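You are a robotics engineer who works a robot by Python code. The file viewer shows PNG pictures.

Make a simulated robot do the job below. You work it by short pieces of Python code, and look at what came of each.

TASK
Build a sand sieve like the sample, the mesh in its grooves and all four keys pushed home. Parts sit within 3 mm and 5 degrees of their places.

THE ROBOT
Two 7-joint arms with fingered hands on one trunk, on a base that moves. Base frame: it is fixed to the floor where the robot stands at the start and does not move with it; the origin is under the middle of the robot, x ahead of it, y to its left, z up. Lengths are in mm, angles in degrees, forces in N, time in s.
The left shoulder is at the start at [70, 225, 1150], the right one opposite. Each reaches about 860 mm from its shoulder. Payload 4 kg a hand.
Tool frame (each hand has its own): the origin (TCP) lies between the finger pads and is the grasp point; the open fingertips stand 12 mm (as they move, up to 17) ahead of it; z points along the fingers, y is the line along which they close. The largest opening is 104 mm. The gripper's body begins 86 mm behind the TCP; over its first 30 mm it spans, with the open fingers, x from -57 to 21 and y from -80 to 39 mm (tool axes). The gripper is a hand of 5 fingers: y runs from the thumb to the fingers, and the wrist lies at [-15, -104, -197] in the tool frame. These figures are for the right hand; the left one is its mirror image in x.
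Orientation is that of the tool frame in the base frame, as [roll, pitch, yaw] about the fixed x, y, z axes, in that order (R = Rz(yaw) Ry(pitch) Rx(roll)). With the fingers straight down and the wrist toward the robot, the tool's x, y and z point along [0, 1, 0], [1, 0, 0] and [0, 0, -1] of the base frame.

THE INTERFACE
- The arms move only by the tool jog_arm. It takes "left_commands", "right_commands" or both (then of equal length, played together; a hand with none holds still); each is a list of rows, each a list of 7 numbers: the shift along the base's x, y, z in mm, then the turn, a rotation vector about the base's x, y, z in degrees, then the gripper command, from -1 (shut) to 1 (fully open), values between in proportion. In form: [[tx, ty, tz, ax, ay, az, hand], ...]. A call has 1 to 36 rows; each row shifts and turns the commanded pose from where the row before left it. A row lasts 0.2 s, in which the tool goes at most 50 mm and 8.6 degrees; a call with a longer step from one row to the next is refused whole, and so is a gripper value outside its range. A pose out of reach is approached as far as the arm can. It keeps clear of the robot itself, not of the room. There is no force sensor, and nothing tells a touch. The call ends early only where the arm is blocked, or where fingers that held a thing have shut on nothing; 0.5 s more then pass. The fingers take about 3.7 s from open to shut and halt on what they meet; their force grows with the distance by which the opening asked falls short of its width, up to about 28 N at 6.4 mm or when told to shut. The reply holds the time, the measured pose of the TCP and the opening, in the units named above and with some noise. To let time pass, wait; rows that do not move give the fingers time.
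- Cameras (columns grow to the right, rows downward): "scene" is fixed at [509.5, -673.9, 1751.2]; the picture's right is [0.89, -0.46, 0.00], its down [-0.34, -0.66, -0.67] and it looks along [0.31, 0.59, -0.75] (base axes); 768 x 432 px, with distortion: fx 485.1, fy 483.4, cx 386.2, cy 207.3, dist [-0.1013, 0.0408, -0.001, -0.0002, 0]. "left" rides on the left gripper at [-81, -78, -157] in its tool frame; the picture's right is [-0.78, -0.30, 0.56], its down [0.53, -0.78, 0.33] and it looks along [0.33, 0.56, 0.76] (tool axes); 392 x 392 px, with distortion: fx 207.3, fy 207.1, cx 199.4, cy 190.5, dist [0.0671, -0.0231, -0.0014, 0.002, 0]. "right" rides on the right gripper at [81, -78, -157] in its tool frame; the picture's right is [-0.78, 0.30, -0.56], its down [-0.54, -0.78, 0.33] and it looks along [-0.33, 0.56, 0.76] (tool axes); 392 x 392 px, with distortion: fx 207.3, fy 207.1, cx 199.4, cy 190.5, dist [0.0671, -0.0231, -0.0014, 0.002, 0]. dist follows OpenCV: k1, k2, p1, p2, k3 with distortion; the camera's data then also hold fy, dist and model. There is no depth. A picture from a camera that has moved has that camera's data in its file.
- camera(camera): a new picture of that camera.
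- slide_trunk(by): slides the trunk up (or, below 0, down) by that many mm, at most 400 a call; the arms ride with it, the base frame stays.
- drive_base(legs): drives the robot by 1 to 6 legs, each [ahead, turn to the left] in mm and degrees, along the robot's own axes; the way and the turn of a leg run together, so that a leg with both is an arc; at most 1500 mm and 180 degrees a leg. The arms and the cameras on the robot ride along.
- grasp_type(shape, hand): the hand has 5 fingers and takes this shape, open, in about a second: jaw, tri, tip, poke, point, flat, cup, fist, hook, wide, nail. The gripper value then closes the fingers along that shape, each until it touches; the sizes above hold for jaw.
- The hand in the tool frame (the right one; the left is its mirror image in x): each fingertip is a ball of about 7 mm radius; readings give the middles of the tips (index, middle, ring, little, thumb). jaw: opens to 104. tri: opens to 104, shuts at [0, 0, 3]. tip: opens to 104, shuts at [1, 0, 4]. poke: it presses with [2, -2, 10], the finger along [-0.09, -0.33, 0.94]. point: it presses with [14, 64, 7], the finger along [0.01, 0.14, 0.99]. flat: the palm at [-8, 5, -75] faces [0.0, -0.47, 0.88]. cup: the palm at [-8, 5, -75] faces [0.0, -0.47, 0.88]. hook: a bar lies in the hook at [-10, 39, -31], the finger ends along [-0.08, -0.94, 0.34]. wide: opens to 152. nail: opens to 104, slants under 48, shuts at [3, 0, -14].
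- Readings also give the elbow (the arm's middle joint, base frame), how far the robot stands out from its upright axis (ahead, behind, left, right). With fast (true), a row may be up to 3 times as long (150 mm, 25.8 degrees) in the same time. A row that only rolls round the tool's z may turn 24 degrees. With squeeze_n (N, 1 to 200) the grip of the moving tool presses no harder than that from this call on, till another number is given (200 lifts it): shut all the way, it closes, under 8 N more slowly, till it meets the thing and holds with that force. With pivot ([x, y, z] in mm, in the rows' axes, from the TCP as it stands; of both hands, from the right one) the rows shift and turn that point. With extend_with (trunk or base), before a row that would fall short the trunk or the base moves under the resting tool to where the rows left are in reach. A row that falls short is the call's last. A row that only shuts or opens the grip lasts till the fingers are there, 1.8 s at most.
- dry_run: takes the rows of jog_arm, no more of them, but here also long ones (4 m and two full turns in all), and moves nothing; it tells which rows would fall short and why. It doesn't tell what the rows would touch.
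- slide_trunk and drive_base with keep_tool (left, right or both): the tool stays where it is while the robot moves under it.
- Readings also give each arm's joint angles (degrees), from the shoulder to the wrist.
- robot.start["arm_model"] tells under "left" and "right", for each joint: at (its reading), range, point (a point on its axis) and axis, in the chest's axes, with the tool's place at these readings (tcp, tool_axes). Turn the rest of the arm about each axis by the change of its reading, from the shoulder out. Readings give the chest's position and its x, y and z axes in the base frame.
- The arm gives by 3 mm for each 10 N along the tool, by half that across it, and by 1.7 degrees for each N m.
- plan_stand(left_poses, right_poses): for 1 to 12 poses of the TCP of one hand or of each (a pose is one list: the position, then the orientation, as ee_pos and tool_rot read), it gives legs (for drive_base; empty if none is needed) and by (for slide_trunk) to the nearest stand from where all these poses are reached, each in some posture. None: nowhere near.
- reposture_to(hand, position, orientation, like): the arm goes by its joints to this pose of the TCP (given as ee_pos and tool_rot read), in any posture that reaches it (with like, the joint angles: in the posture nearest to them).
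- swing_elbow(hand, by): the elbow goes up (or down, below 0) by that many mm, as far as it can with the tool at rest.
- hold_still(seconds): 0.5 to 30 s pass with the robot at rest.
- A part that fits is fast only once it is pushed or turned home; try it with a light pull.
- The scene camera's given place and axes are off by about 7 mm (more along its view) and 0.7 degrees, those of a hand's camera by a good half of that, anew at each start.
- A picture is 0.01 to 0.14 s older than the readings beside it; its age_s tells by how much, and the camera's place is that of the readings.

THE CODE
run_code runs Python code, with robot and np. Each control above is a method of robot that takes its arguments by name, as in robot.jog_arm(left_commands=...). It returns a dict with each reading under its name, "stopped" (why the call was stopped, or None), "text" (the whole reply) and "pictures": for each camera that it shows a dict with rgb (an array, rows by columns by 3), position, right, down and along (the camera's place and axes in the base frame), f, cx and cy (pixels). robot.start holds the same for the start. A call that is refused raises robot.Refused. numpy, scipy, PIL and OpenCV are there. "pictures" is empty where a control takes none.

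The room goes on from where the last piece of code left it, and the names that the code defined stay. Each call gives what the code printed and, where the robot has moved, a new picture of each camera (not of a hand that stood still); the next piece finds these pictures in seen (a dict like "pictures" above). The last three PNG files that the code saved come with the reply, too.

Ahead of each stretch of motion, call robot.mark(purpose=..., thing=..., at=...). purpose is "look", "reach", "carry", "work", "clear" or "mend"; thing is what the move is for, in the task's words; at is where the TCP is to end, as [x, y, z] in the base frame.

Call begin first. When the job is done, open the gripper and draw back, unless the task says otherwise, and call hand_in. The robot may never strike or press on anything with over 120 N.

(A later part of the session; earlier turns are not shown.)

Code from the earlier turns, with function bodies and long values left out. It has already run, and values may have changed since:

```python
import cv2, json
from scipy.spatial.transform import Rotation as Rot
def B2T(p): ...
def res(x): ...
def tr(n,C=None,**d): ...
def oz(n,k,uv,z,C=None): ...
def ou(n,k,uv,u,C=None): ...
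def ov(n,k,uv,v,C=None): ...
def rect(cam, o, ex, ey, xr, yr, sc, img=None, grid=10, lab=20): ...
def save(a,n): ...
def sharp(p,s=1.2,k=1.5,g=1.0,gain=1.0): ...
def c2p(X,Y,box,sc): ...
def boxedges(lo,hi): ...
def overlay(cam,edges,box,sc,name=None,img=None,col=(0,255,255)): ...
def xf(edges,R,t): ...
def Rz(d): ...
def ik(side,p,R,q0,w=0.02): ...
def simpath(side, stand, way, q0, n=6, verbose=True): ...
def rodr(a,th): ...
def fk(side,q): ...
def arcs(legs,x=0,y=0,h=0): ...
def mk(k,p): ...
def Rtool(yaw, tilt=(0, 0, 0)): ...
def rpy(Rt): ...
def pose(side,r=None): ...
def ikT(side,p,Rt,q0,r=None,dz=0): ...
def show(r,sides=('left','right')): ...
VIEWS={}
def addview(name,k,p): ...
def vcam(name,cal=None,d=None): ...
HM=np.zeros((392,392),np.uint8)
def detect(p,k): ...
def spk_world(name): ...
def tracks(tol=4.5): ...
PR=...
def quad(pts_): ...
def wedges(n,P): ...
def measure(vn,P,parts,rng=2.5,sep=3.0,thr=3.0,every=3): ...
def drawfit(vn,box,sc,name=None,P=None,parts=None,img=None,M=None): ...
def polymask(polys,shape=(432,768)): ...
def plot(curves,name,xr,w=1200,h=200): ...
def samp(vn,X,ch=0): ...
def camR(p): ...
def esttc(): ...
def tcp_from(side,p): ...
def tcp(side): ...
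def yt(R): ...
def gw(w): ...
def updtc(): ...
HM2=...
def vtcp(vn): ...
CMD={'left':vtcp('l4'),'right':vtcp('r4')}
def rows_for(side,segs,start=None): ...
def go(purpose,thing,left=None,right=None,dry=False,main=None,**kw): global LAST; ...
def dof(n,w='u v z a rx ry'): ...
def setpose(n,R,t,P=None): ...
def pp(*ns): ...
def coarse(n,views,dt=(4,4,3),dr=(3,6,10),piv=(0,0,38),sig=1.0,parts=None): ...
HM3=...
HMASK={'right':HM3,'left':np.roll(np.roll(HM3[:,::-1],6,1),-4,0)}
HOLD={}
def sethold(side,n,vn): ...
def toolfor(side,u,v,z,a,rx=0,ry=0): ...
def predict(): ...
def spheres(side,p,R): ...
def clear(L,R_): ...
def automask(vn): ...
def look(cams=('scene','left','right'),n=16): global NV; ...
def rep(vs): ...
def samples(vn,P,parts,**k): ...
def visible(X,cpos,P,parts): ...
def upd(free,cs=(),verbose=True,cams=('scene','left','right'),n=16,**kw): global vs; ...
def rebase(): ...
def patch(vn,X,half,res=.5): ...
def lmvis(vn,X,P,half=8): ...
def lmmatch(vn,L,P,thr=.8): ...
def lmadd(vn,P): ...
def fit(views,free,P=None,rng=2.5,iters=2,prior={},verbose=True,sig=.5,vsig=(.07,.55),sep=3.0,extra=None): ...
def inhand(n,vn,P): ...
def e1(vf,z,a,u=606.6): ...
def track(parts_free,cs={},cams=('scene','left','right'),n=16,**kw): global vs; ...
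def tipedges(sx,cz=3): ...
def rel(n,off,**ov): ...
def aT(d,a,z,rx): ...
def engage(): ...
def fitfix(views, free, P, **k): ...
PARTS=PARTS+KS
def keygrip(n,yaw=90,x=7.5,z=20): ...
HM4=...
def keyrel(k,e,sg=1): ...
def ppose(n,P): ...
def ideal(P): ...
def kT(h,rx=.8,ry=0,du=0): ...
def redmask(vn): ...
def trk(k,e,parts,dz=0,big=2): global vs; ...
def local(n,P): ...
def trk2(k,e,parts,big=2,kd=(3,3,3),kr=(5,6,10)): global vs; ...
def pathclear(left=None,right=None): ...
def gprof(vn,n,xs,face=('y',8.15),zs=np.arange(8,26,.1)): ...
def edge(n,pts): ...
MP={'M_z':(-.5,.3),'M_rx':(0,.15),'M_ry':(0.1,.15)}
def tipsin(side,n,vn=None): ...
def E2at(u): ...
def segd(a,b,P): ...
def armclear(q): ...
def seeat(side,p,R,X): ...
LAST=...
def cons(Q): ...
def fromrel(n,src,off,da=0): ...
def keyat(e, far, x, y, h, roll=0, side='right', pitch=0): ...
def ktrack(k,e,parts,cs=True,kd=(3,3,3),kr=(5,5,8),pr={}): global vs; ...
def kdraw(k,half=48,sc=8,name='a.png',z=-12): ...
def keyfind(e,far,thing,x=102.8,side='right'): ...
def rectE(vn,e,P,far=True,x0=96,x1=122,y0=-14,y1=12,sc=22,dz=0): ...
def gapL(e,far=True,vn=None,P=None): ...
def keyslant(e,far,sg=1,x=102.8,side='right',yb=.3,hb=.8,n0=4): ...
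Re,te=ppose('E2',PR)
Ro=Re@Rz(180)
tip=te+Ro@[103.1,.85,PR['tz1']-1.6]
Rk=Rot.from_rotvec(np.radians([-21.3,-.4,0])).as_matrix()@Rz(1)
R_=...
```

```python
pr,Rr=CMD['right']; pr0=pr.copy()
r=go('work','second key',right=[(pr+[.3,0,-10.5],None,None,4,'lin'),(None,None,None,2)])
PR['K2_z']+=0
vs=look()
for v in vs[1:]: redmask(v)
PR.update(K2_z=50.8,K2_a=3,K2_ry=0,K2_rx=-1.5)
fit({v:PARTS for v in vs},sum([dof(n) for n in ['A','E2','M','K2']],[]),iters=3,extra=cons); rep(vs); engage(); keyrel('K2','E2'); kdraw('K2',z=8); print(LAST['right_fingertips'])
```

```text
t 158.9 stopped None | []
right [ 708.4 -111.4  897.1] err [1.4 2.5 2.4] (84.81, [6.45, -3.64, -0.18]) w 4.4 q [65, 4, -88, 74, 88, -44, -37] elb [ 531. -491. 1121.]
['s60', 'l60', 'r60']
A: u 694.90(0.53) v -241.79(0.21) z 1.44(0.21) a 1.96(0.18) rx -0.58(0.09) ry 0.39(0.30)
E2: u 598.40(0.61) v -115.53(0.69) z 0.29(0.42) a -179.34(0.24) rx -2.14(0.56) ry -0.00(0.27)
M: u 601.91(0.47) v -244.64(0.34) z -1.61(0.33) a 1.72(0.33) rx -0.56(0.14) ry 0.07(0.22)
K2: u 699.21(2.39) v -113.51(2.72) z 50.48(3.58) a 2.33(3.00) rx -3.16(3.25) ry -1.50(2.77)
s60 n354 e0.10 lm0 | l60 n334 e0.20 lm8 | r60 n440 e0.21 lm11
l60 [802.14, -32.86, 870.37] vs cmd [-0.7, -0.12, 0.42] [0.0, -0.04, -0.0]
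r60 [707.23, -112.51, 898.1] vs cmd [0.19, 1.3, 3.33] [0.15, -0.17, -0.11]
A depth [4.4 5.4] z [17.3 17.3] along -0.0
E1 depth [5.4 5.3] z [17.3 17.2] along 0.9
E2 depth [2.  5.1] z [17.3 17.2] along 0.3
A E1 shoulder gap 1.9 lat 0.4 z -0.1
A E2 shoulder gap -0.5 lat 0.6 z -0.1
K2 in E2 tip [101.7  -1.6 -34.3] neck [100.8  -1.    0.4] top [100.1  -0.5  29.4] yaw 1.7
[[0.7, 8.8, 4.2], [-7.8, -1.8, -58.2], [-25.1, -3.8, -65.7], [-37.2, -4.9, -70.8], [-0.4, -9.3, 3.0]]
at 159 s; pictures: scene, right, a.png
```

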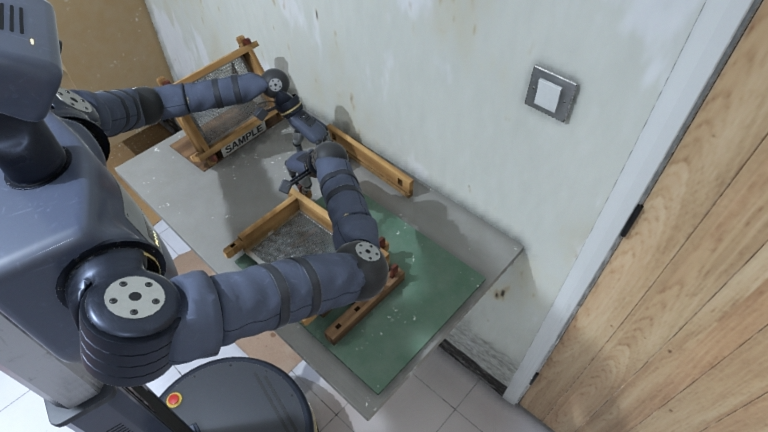

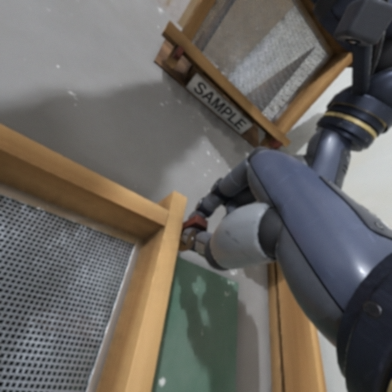

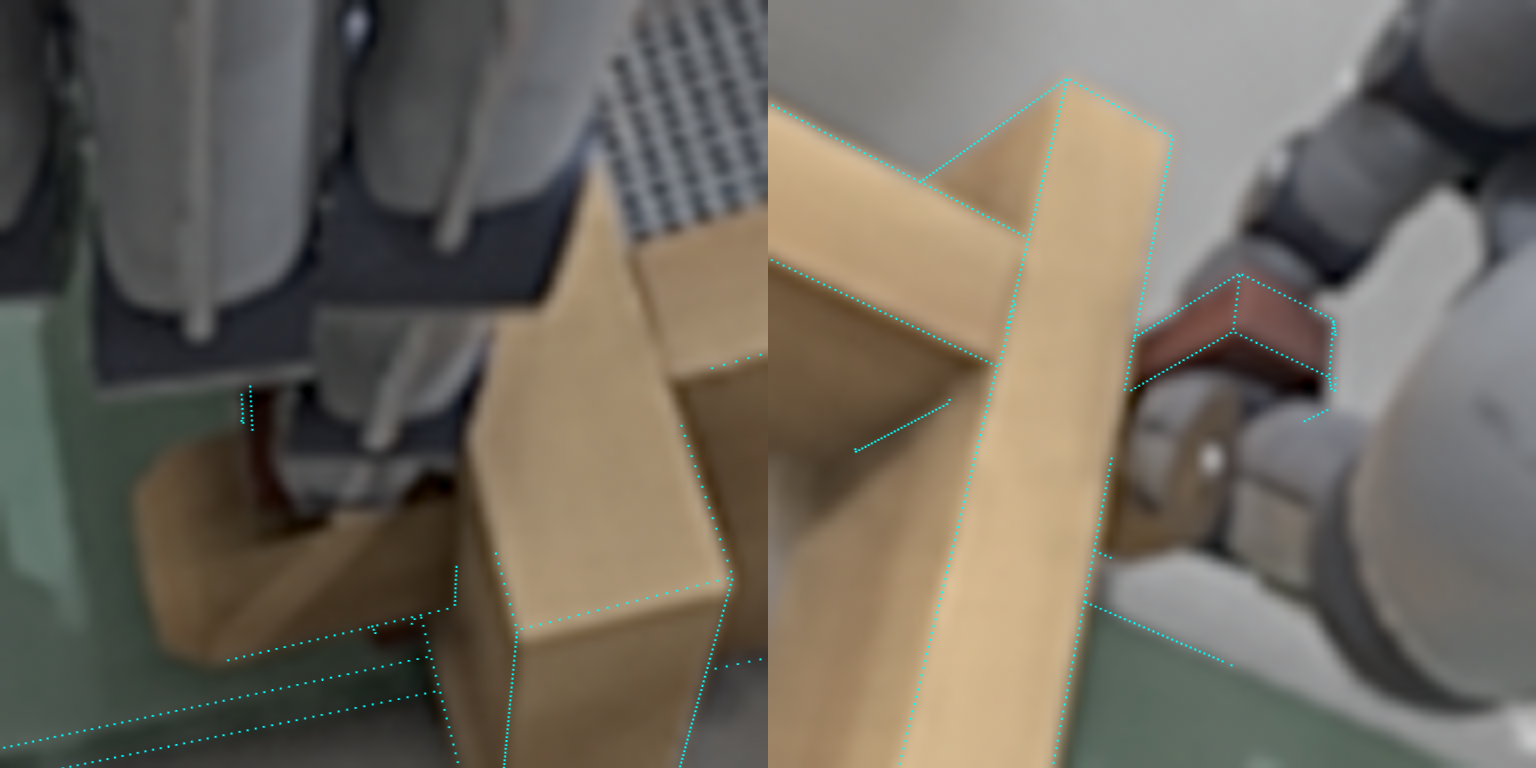

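```python
pr,Rr=CMD['right']
r=go('work','second key',right=[(pr+[0,-.7,-4],None,None,2,'lin'),(None,None,None,2)])
vs=look()
for v in vs[1:]: redmask(v)
fit({v:PARTS for v in vs},sum([dof(n) for n in ['A','E2','M']],[]),iters=3,extra=cons); rep(vs); engage(); print(LAST['right_fingertips'])
def strip(vns,box,sc,name='a.png',g=.7):
    save(np.hstack([cv2.resize(np.clip(255*(VIEWS[v]['p']['f32'][box[1]:box[3],box[0]:box[2]]/255)**g,0,255).astype(np.uint8),None,fx=sc,fy=sc,interpolation=cv2.INTER_CUBIC) for v in vns]),name)
strip(['l59','l60','l61'],(272,90,322,160),11); strip(['r59','r60','r61'],(170,205,220,265),11,'b.png')
```

```text
t 160.0 stopped None | []
right [ 708.7 -112.2  896. ] err [1.6 2.3 5.3] (84.89, [6.58, -3.76, -0.19]) w 4.6 q [65, 4, -88, 74, 88, -44, -38] elb [ 528. -491. 1124.]
!! deviation
['s61', 'l61', 'r61']
A: u 694.45(0.57) v -241.81(0.22) z 1.44(0.21) a 1.68(0.18) rx -0.59(0.09) ry 0.89(0.35)
E2: u 597.96(0.68) v -114.39(0.66) z 0.69(0.44) a -179.84(0.26) rx -1.38(0.56) ry 0.22(0.29)
M: u 601.48(0.46) v -244.28(0.33) z -1.43(0.34) a 1.56(0.33) rx -0.51(0.14) ry 0.18(0.23)
s61 n345 e0.10 lm0 | l61 n335 e0.20 lm8 | r61 n443 e0.20 lm10
l61 [801.96, -33.06, 870.57] vs cmd [-0.88, -0.32, 0.61] [0.01, -0.07, -0.0]
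r61 [707.64, -112.91, 896.38] vs cmd [0.6, 1.6, 5.61] [0.28, -0.31, -0.15]
A depth [4.6 5.1] z [17.2 17.4] along 0.1
E1 depth [4.8 5.2] z [17.5 17.1] along 0.2
E2 depth [0.9 5. ] z [17.  17.2] along -0.1
A E1 shoulder gap 1.1 lat 0.4 z -0.2
A E2 shoulder gap 0.3 lat 0.5 z -0.1
[[0.7, 8.8, 4.2], [-7.8, -1.8, -58.2], [-25.1, -3.8, -65.7], [-37.2, -4.9, -70.8], [-1.4, -7.5, 2.3]]
at 160 s; pictures: scene, a.png, b.png
```

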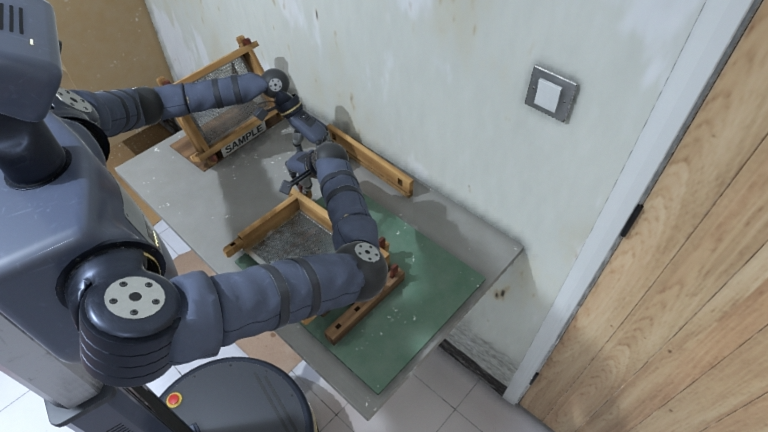

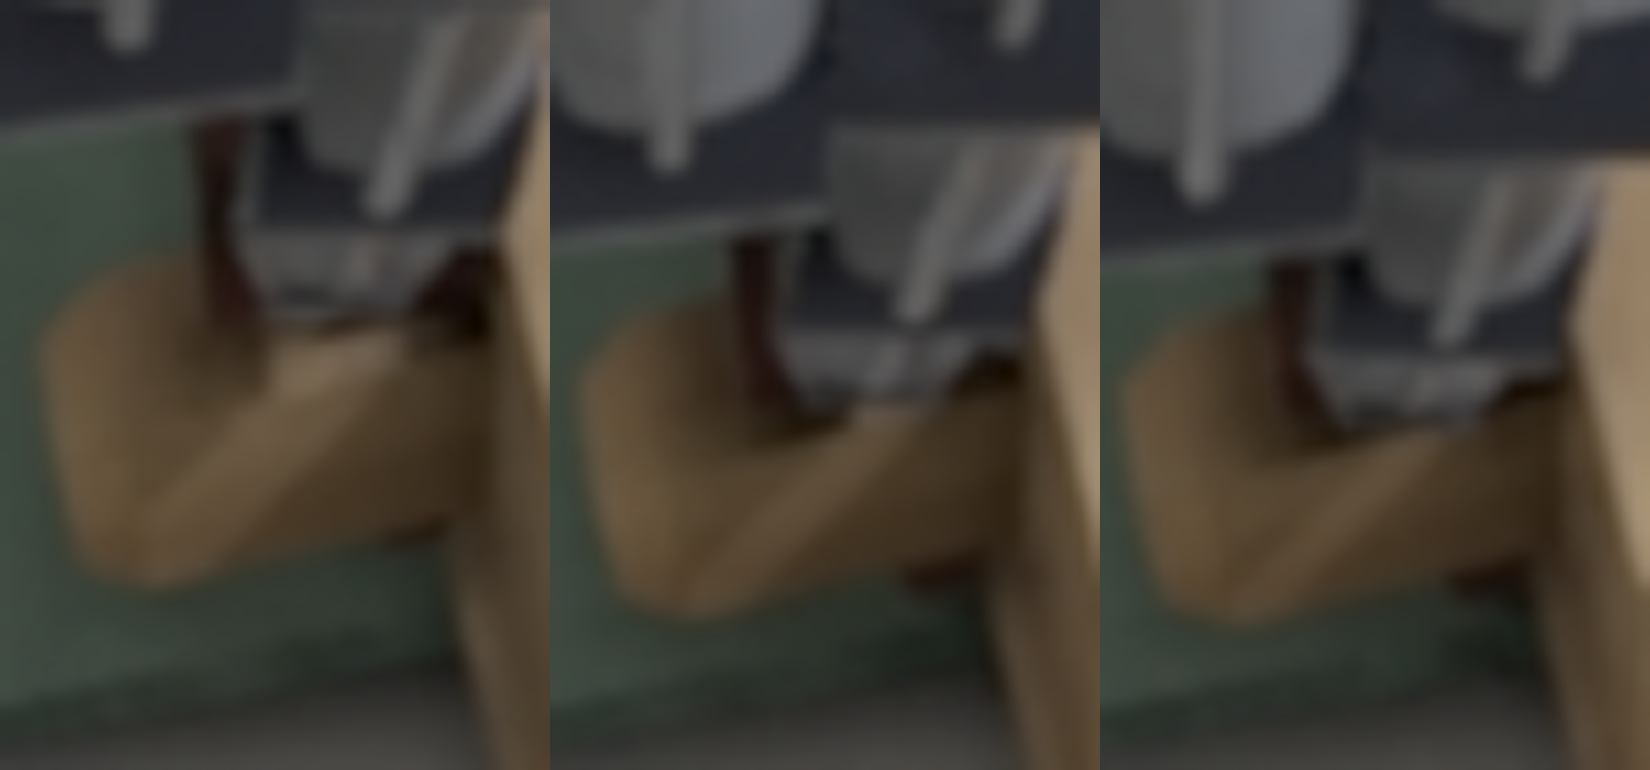

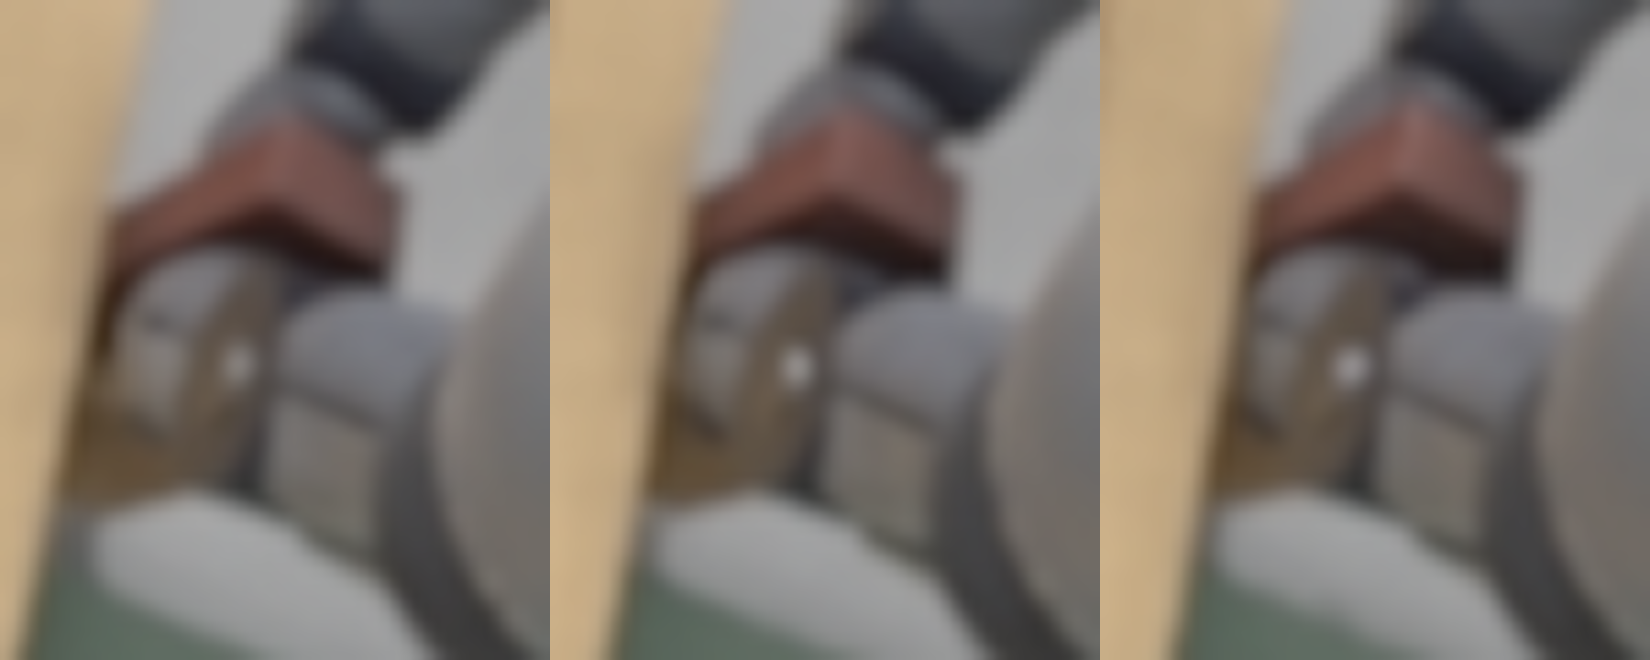

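```python
pr,Rr=CMD['right']
r=go('work','second key',right=[(pr+[0,0,11],Rz(6)@Rr,None,5,'lin')])
vs=look()
for v in vs[1:]: redmask(v)
PR.update(A_z=2.5,A_rx=-.1,E2_z=2.5,E2_v=-115.6,E2_a=-179.4,M_z=-.55,M_rx=0)
fit({v:PARTS for v in vs},sum([dof(n) for n in ['A','E2','M']],[]),iters=4,extra=cons); rep(vs); engage(); print(LAST['right_fingertips'])
strip(['l59','l61','l62'],(272,90,322,160),11)
```

```text
t 161.3 stopped None | []
right [ 709.1 -112.7  900.4] err [ 2.1  1.8 -1.4] (91.19, [6.91, -3.04, -0.19]) w 5.2 q [65, 3, -86, 72, 94, -49, -48] elb [ 530. -487. 1120.]
['s62', 'l62', 'r62']
A: u 694.39(0.50) v -241.98(0.20) z 2.50(0.20) a 1.48(0.17) rx -0.09(0.08) ry 0.32(0.31)
E2: u 597.95(5.00) v -115.83(0.64) z 2.34(0.41) a -179.23(0.22) rx -0.95(0.50) ry -0.02(0.26)
M: u 601.57(0.39) v -244.44(0.31) z -0.66(0.33) a 1.32(0.27) rx -0.11(0.14) ry 0.04(0.22)
s62 n346 e0.10 lm0 | l62 n349 e0.20 lm8 | r62 n477 e0.10 lm6
l62 [802.95, -32.64, 869.94] vs cmd [0.11, 0.1, -0.02] [-0.01, 0.01, 0.01]
r62 [708.2, -114.59, 901.45] vs cmd [1.16, -0.07, -0.32] [0.28, -0.26, 0.14]
A depth [4.8 5.5] z [17.3 17.2] along -0.3
E1 depth [4.8 5.9] z [17.2 17.2] along -0.3
E2 depth [3.4 5.1] z [17.3 17.1] along -0.7
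A E1 shoulder gap 0.2 lat -0.0 z -0.1
A E2 shoulder gap 0.5 lat 0.1 z -0.1
[[0.7, 8.8, 4.2], [-7.8, -1.8, -58.2], [-25.1, -3.8, -65.7], [-37.2, -4.9, -70.8], [0.1, -7.8, 2.0]]
at 161 s; pictures: scene, right, a.png
```

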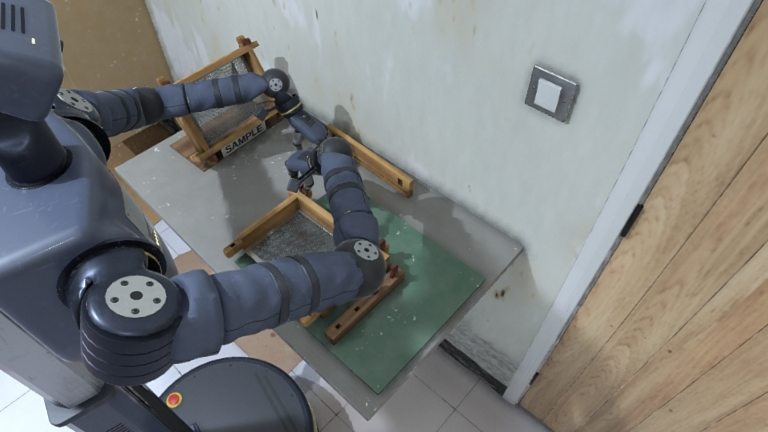

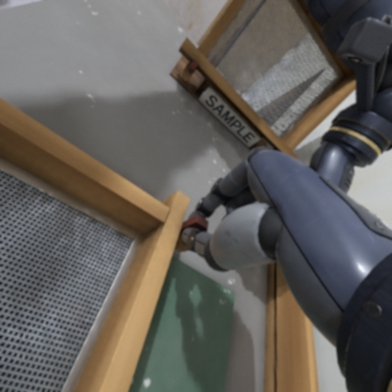

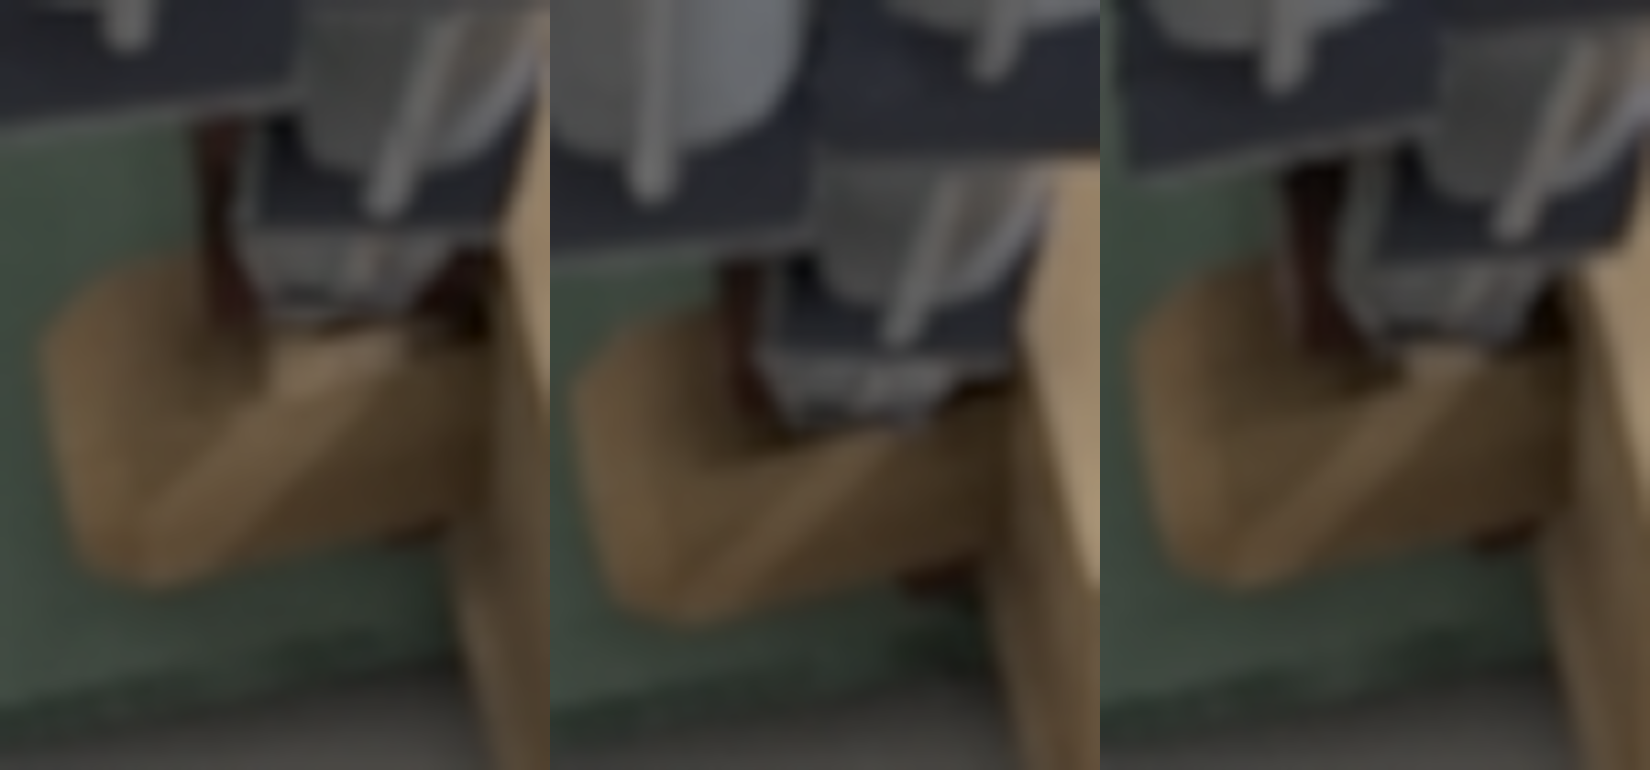

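```python
rebase()
def Rlean(yaw,a): R=Rtool(yaw); return Rot.from_rotvec(R[:,0]*np.radians(-a)).as_matrix()@R
for ti in(20,25,30):
  for vb in(-243,-255):
    pb,Rb=np.array([711,vb,872.5]),Rtool(91.5,(0,ti,0)); q,e=ikT('right',pb,Rb,LAST['right_joint angles'])
    print(ti,vb,round(e,1),q.round(),[clear((np.array([508,-243,870.]),Rlean(-184,a)),(pb,Rb)) for a in(0,5)],clear((np.array([924,-127,859.]),Rlean(-7,5)),(pb,Rb))[0])
print(tipsin('left','B'))
```

```text
20 -243 0.0 [ 65.   4. -82.  48. 111. -76. -63.] [(np.float64(25.0), (np.int64(18), np.int64(19))), (np.float64(11.4), (np.int64(18), np.int64(19)))] 40.7
20 -255 0.0 [ 66.   5. -83.  48. 112. -77. -63.] [(np.float64(33.0), (np.int64(18), np.int64(19))), (np.float64(20.3), (np.int64(18), np.int64(19)))] 48.3
25 -243 0.0 [ 65.  -1. -81.  38. 112. -82. -65.] [(np.float64(37.8), (np.int64(18), np.int64(19))), (np.float64(23.3), (np.int64(18), np.int64(19)))] 42.2
25 -255 0.0 [ 65.   1. -81.  39. 112. -83. -65.] [(np.float64(45.0), (np.int64(18), np.int64(19))), (np.float64(31.3), (np.int64(18), np.int64(19)))] 49.9
30 -243 0.0 [ 66.  -8. -81.  22. 114. -89. -70.] [(np.float64(51.5), (np.int64(18), np.int64(19))), (np.float64(36.4), (np.int64(18), np.int64(19)))] 41.8
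30 -255 0.0 [ 66.  -6. -81.  24. 115. -89. -70.] [(np.float64(57.9), (np.int64(18), np.int64(19))), (np.float64(43.5), (np.int64(18), np.int64(19)))] 52.9
[[-122.6   64.8   47.6]
 [-107.8   71.7   44.6]
 [ -92.8   78.4   47.4]
 [ -76.    81.8   56.2]
 [-133.5  105.9   49.7]]
at 161 s; pictures: none, as the robot has not moved
```

```python
pr,Rr=CMD['right']
r=go('work','second key',right=[(pr+[-.5,0,-4.2],None,None,2),(None,None,20,1),(pr+[3,-2,32],None,None,3)]); del HOLD['right']
fromrel('K2','E2',(-101.4,0,PR['tz1']),180)
Rb=Rtool(91.5,(0,26,0))
R_=[((722,-250,915),Rb,104,9),((716,-250,872.5),Rb,104,6)]
L=[((850,-70,905),Rlean(-45,2),26,5,'lin'),((923.3,-126.5,900),Rlean(-7,5),26,8)]
print(pathclear(L,R_)); go('x','x',left=L,right=R_,dry=True)
HMASK['right']=(HM4|HM2).astype(np.uint8)
vs=look()
for v in vs[1:]: redmask(v)
fit({v:PARTS for v in vs},sum([dof(n) for n in ['A','E2','M','K2']],[]),iters=3,extra=cons); rep(vs); engage(); keyrel('K2','E2'); kdraw('K2',z=5)
```

```text
t 163.7 stopped None | []
right [ 711.8 -114.5  934. ] err [0.6 2.  0.5] (91.05, [6.96, -3.12, -0.2]) w 21.2 q [68, 4, -84, 74, 94, -51, -44] elb [ 532. -490. 1137.]
[42, 46, 53, 63, 69, 76, 85, 86, 81, 72, 63, 62, 60, 58, 62, 64]
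every row is in reach
left fingertips at the last pose, as now bent (base frame): [[929.0, 203.0, 898.0], [925.0, 220.0, 898.0], [922.0, 235.0, 902.0], [919.0, 250.0, 914.0], [888.0, 199.0, 895.0]]
right fingertips at the last pose, as now bent (base frame): [[750.0, 31.0, 869.0], [787.0, 23.0, 911.0], [804.0, 27.0, 910.0], [817.0, 31.0, 911.0], [764.0, -1.0, 869.0]]
['s63', 'l63', 'r63']
A: u 694.09(0.46) v -241.90(0.21) z 2.51(0.20) a 1.52(0.15) rx -0.09(0.08) ry 0.27(0.30)
E2: u 598.70(1.53) v -115.96(0.62) z 2.36(0.37) a -179.13(0.17) rx -1.08(0.53) ry 0.01(0.21)
M: u 601.41(0.39) v -244.61(0.31) z -0.64(0.32) a 1.43(0.29) rx -0.10(0.13) ry 0.06(0.20)
K2: u 699.64(0.38) v -113.84(0.76) z 51.80(0.34) a 3.74(2.04) rx -1.93(1.23) ry -1.25(0.84)
s63 n363 e0.10 lm0 | l63 n379 e0.20 lm9 | r63 n425 e0.11 lm7
l63 [802.72, -32.72, 870.06] vs cmd [-0.23, -0.08, 0.12] [-0.0, -0.01, 0.01]
r63 [710.26, -115.99, 934.37] vs cmd [-0.94, 0.59, 0.92] [0.0, -0.04, -0.09]
A depth [5.1 5.5] z [17.3 17.2] along -0.4
E1 depth [5.1 5.9] z [17.3 17.2] along -0.2
E2 depth [3.3 5. ] z [17.3 17.2] along 0.5
A E1 shoulder gap 0.0 lat 0.0 z -0.1
A E2 shoulder gap -0.7 lat 0.1 z -0.1
K2 in E2 tip [101.7  -0.9 -35. ] neck [100.9  -0.4  -0.4] top [100.3   0.1  28.6] yaw 2.9
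at 164 s; pictures: scene, right, a.png
```

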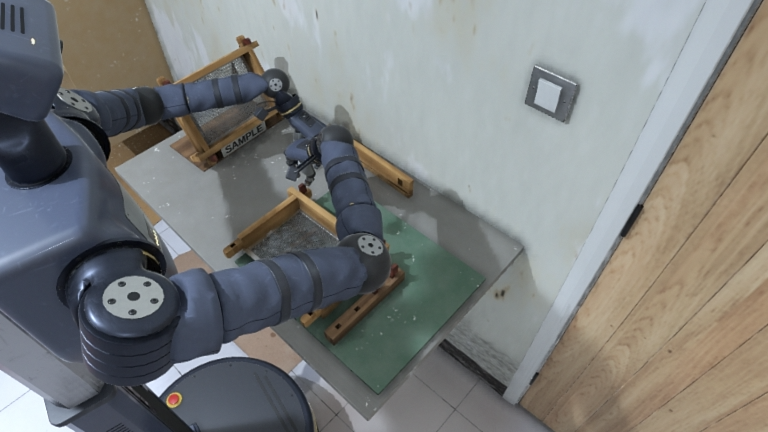

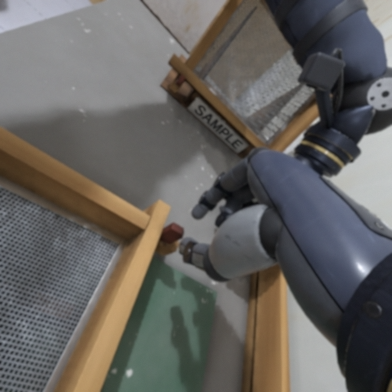

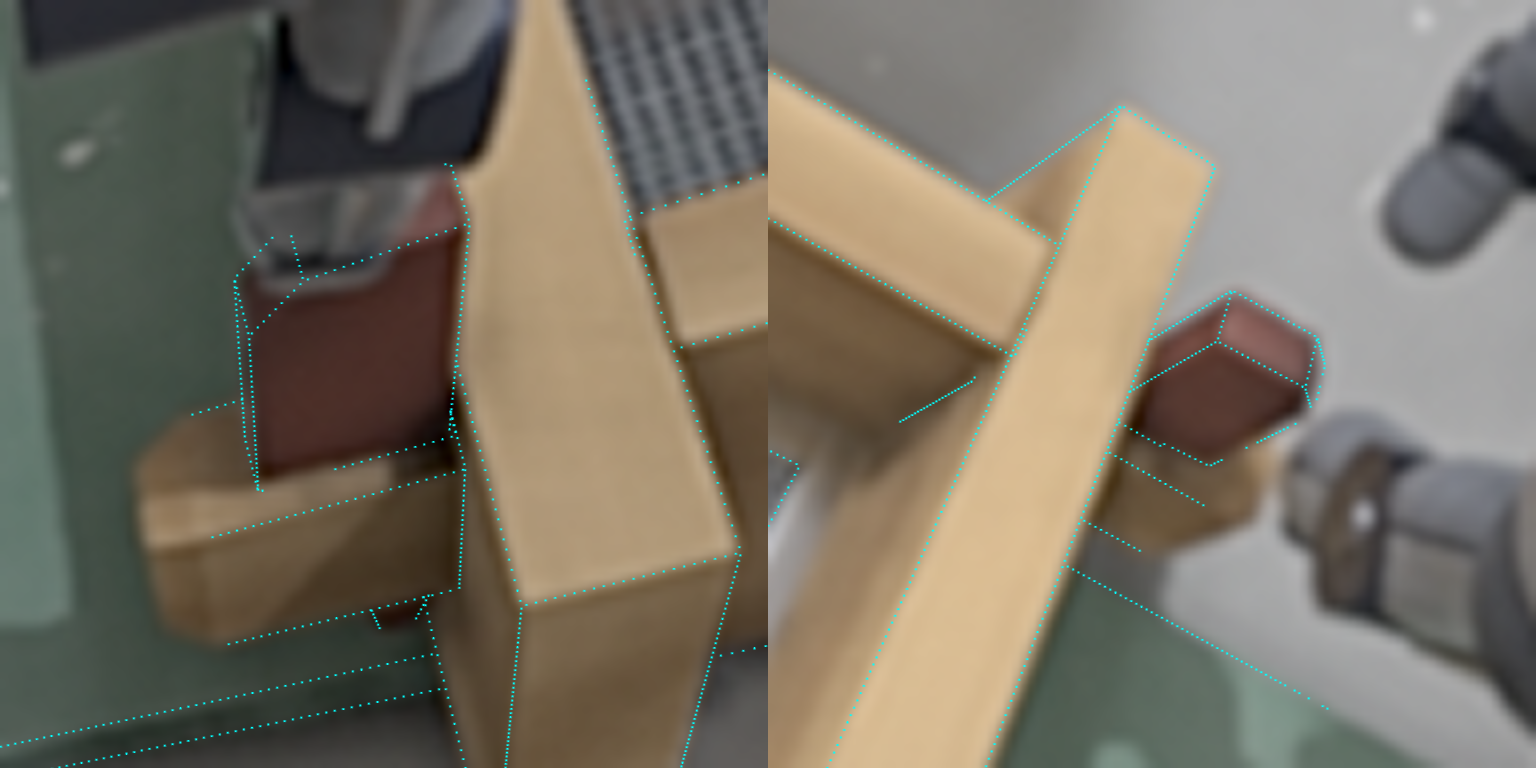

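```python
rebase()
r=go('reach','second side board',left=L,right=R_,main='left')
HMASK['right']=HM.copy()
vs=look()
fit({v:PARTS for v in vs},sum([dof(n) for n in ['A','E1','E2','M']],[])+dof('B','u v a'),iters=3,extra=cons,prior=MP); rep(vs); rebase(); engage(); print(tipsin('left','B'),tipsin('right','A'))
save(np.hstack([drawfit(v,(0,0,392,392),2) for v in vs[1:]]),'a.png')
```

```text
t 167.3 stopped None | []
left [ 923.1 -124.9  901.5] err [-0.2  1.6  1.5] (-7.06, [-0.53, -5.01, 0.0]) w 26.3 q [42, 26, -40, 80, 19, -66, 38] elb [ 569.  105. 1048.]
right [ 718.  -249.4  871.3] err [ 2.   0.6 -1.2] (91.03, [0.32, 26.22, 0.18]) w 97.5 q [66, -4, -79, 29, 111, -86, -68] elb [ 539. -447. 1128.]
['s64', 'l64', 'r64']
A: u 693.99(0.54) v -242.11(0.32) z 2.94(0.33) a 1.34(0.10) rx 0.02(0.13) ry -0.16(0.54)
E1: u 604.22(0.95) v -371.85(0.66) z 2.84(0.49) a 1.39(0.17) rx 0.72(0.67) ry -0.07(0.25)
E2: u 598.35(0.79) v -115.50(0.65) z 2.80(0.39) a -179.35(0.29) rx -0.48(0.59) ry -0.12(0.21)
M: u 600.95(0.51) v -244.14(0.32) z -0.50(0.24) a 1.36(0.29) rx -0.01(0.11) ry 0.00(0.13)
B: u 925.13(0.14) v -123.01(0.26) a -1.90(0.08)
s64 n445 e0.10 lm0 | l64 n366 e0.20 lm3 | r64 n633 e0.20 lm8
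l64 [922.52, -125.17, 901.6] vs cmd [-0.78, 1.33, 1.6] [0.09, -0.02, -0.03]
r64 [718.0, -249.72, 871.6] vs cmd [2.0, 0.28, -0.9] [0.07, 0.24, -0.22]
A depth [5.1 5. ] z [17.1 17. ] along 0.2
E1 depth [5.1 5.2] z [17.3 17. ] along -0.2
E2 depth [3.3 5.4] z [17.3 17. ] along 0.4
A E1 shoulder gap -0.1 lat 0.0 z -0.0
A E2 shoulder gap -0.2 lat 0.1 z -0.1
[[ 17.6 -10.1  81.3]
 [ 18.9   6.5  80.5]
 [ 19.7  22.4  85.5]
 [ 23.3  37.5  96.9]
 [-23.6   0.2  78.4]] [[ 23.8  50.5  40.8]
 [ 52.8 -12.3  79.3]
 [ 70.2 -15.3  78.7]
 [ 83.6 -18.8  78.6]
 [ 23.3 -67.4  38.2]]
at 170 s; pictures: scene, right, left, a.png
```

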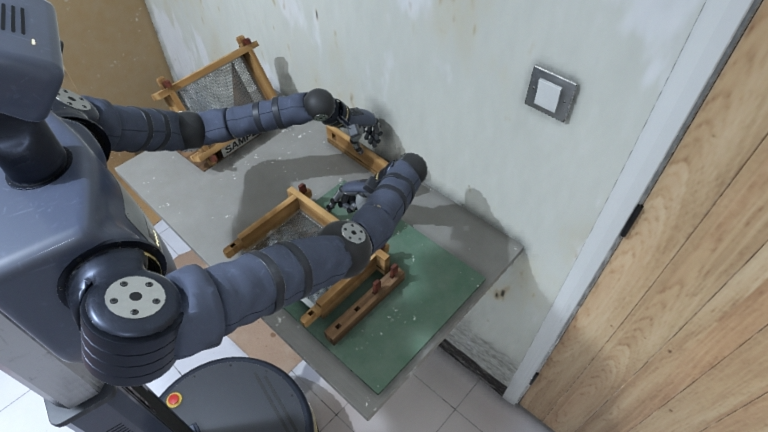

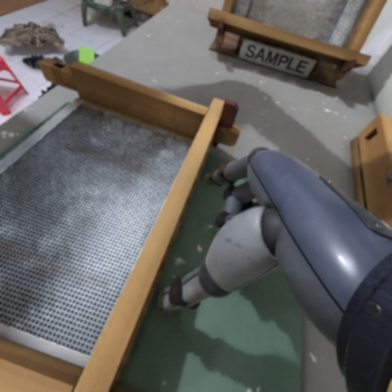

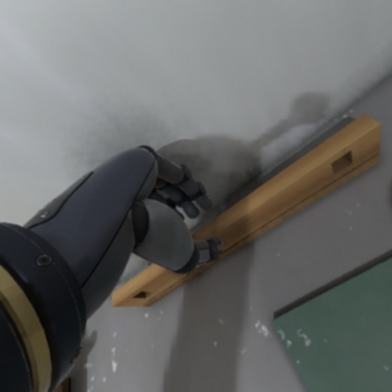

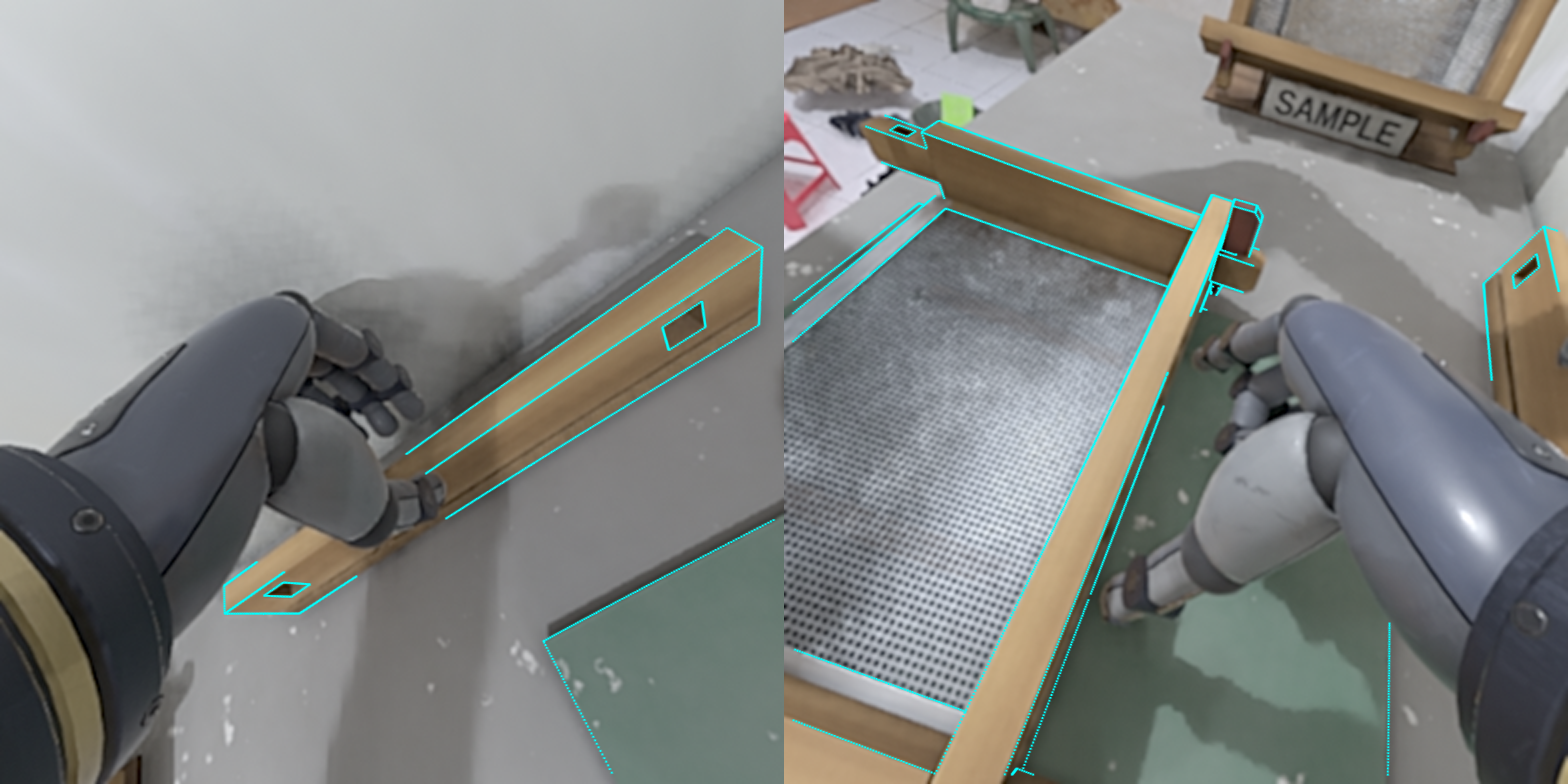

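```python
pl,Rl=CMD['left']
r=go('reach','second side board',left=[(np.array([924,-126.8,859.0]),None,26,6),(None,None,0,1)],squeeze_n=9)
HMASK['left']=HM3[:,::-1].copy()
vs=look()
coarse('B',vs,dt=(4,2,2),dr=(1,7,4))
fit({v:PARTS for v in vs},dof('B'),iters=3); rep(vs); rebase(); sethold('left','B',vs[1]); print(tipsin('left','B'))
drawfit(vs[1],(100,100,392,320),5,'a.png');
```

```text
t 173.5 stopped None | []
left [ 924.4 -125.5  857. ] err [ 0.4  1.3 -2. ] (-7.21, [-0.51, -4.96, 0.01]) w 9.2 q [40, 25, -41, 75, 17, -60, 39] elb [ 559.   93. 1035.]
['s65', 'l65', 'r65']
coarse B [-3.3  1.  -0.1  0.2 -4.4  0.1] 1587 1145
B: u 924.75(0.25) v -122.65(0.34) z 0.33(0.40) a -1.86(0.12) rx -0.22(0.20) ry -4.71(0.29)
s65 n425 e0.10 lm0 | l65 n345 e0.20 lm4 | r65 n636 e0.20 lm10
l65 [924.1, -125.8, 857.31] vs cmd [0.1, 1.0, -1.69] [0.03, 0.04, -0.15]
r65 [717.93, -249.76, 871.55] vs cmd [-0.07, -0.04, -0.04] [-0.0, 0.02, -0.0]
[[ 14.3  -9.8  33.9]
 [ 13.9   6.5  33.5]
 [ 14.7  23.5  36.8]
 [ 14.2  38.9  50.7]
 [-12.2  -1.1  35.4]]
at 177 s; pictures: scene, left, a.png
```

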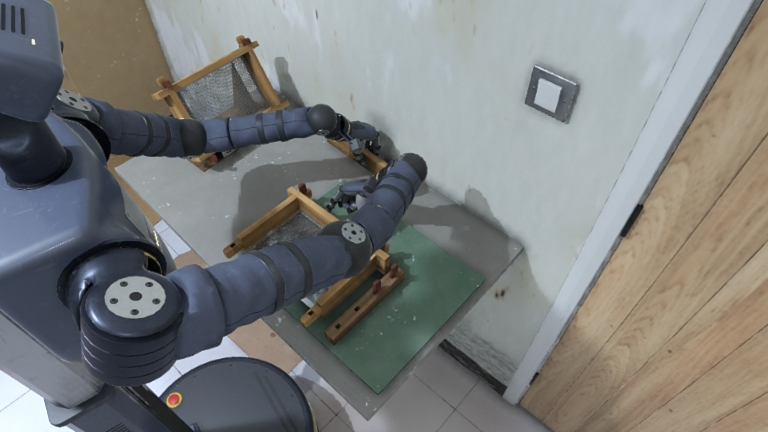

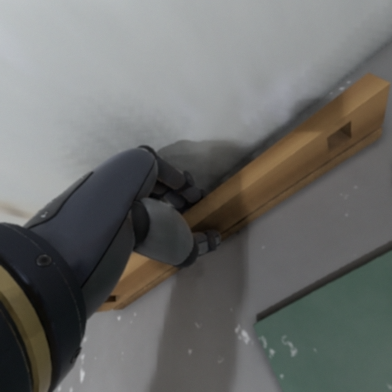

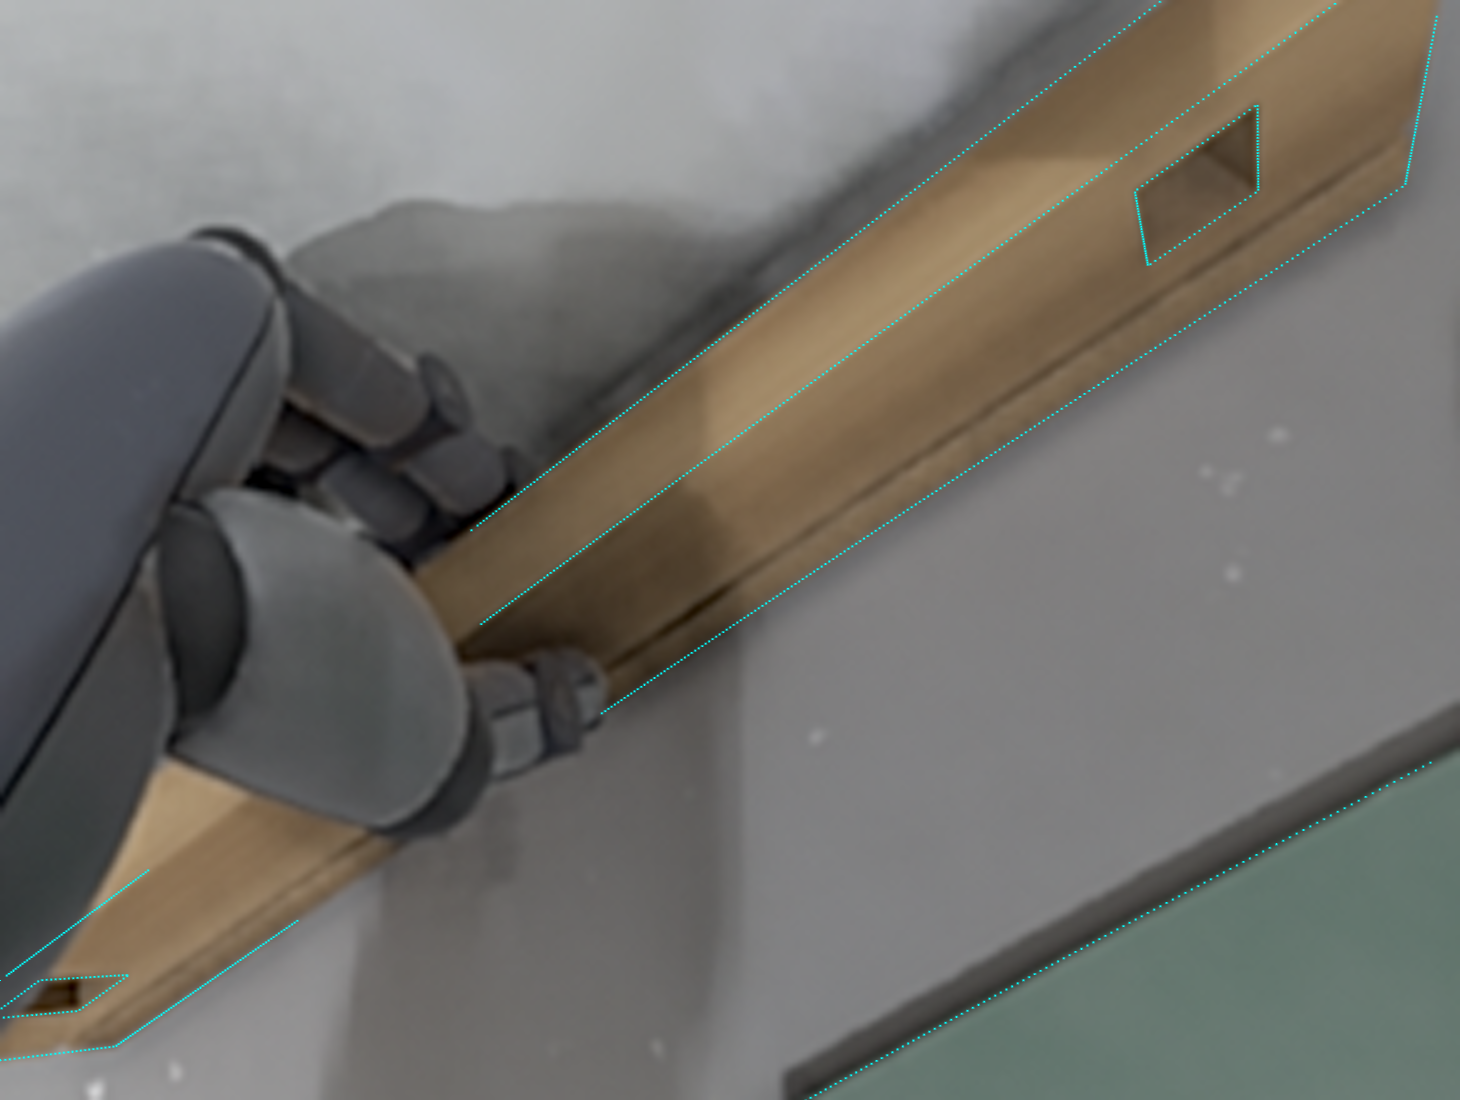

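```python
WB=[(920,-120,45,-2,-3,3),(895,-85,130,-15,0,3),(800,-50,150,-55,0,5),(660,-50,150,-100,0,6),(530,-125,140,-145,0,6),(452,-240,100,-177,0,5)]
L=[toolfor('left',u,v,z,a,0,ry)+(None,n,'lin') for u,v,z,a,ry,n in WB]+[toolfor('left',451,-246.4,13,-178.65)+(None,7)]
def pathposes(s_,sg):
    p,R=CMD[s_]; o=[]
    for r in rows_for(s_,sg)[0]:
        p=p+B2T(r[:3]); R=Rot.from_rotvec(np.radians(B2T(r[3:6]))).as_matrix()@R; o.append((p,R))
    return o
rows=np.array(rows_for('left',L)[0]); print(len(rows),np.linalg.norm(rows[:,:3],axis=1).max(),np.linalg.norm(rows[:,3:6],axis=1).max())
sp_=spheres('right',*CMD['right']); q=LAST['left_joint angles']; n,Rh,th=HOLD['left']; out=[]
for p,R in pathposes('left',L):
    Rp,tp=R@Rh,p+R@th; l=(sp_[:,:3]-tp)@Rp; d=np.linalg.norm(l-np.clip(l,[-8,-160,0],[8,160,60]),axis=1)-sp_[:,3]
    cs=np.array([[a,b,0] for a in(-8,8) for b in(-160,160)])@Rp.T+tp; q,e=ikT('left',p,R,q)
    out.append((int(d.min()),int(cs[:,0].max()),int(cs[:,0].min()),armclear(q)[0]))
print(out); print(pathclear(L)); go('x','x',left=L,dry=True)
```

```text
35 31.571018280378606 8.0
[(101, 936, 909, 121), (94, 935, 908, 119), (89, 933, 906, 118), (66, 937, 886, 101), (49, 940, 865, 82), (35, 944, 845, 71), (18, 945, 806, 61), (12, 946, 767, 60), (15, 944, 731, 65), (45, 941, 696, 71), (83, 935, 664, 77), (111, 922, 631, 80), (132, 906, 600, 83), (145, 888, 572, 85), (149, 866, 546, 87), (144, 843, 523, 90), (127, 818, 501, 93), (92, 793, 483, 94), (58, 765, 468, 94), (30, 734, 456, 93), (32, 701, 445, 91), (58, 665, 437, 90), (98, 628, 431, 93), (109, 598, 430, 101), (132, 566, 431, 119), (164, 534, 432, 146), (201, 501, 433, 179), (235, 468, 435, 215), (237, 467, 435, 214), (242, 467, 436, 211), (243, 466, 437, 208), (243, 465, 437, 206), (244, 464, 438, 204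), (244, 463, 438, 203), (244, 462, 439, 202)]
[45, 53, 61, 70, 102, 135, 152, 149, 144, 141, 143, 146, 139, 135, 137, 136, 134, 136, 133, 134, 142, 154, 172, 192, 188, 170, 149, 135, 128, 124, 119, 112, 107, 104, 102, 101]
every row is in reach
left fingertips at the last pose, as now bent (base frame): [[491.0, -70.0, 865.0], [497.0, -86.0, 866.0], [503.0, -102.0, 870.0], [508.0, -115.0, 882.0], [519.0, -68.0, 867.0]]
at 179 s; pictures: scene
```

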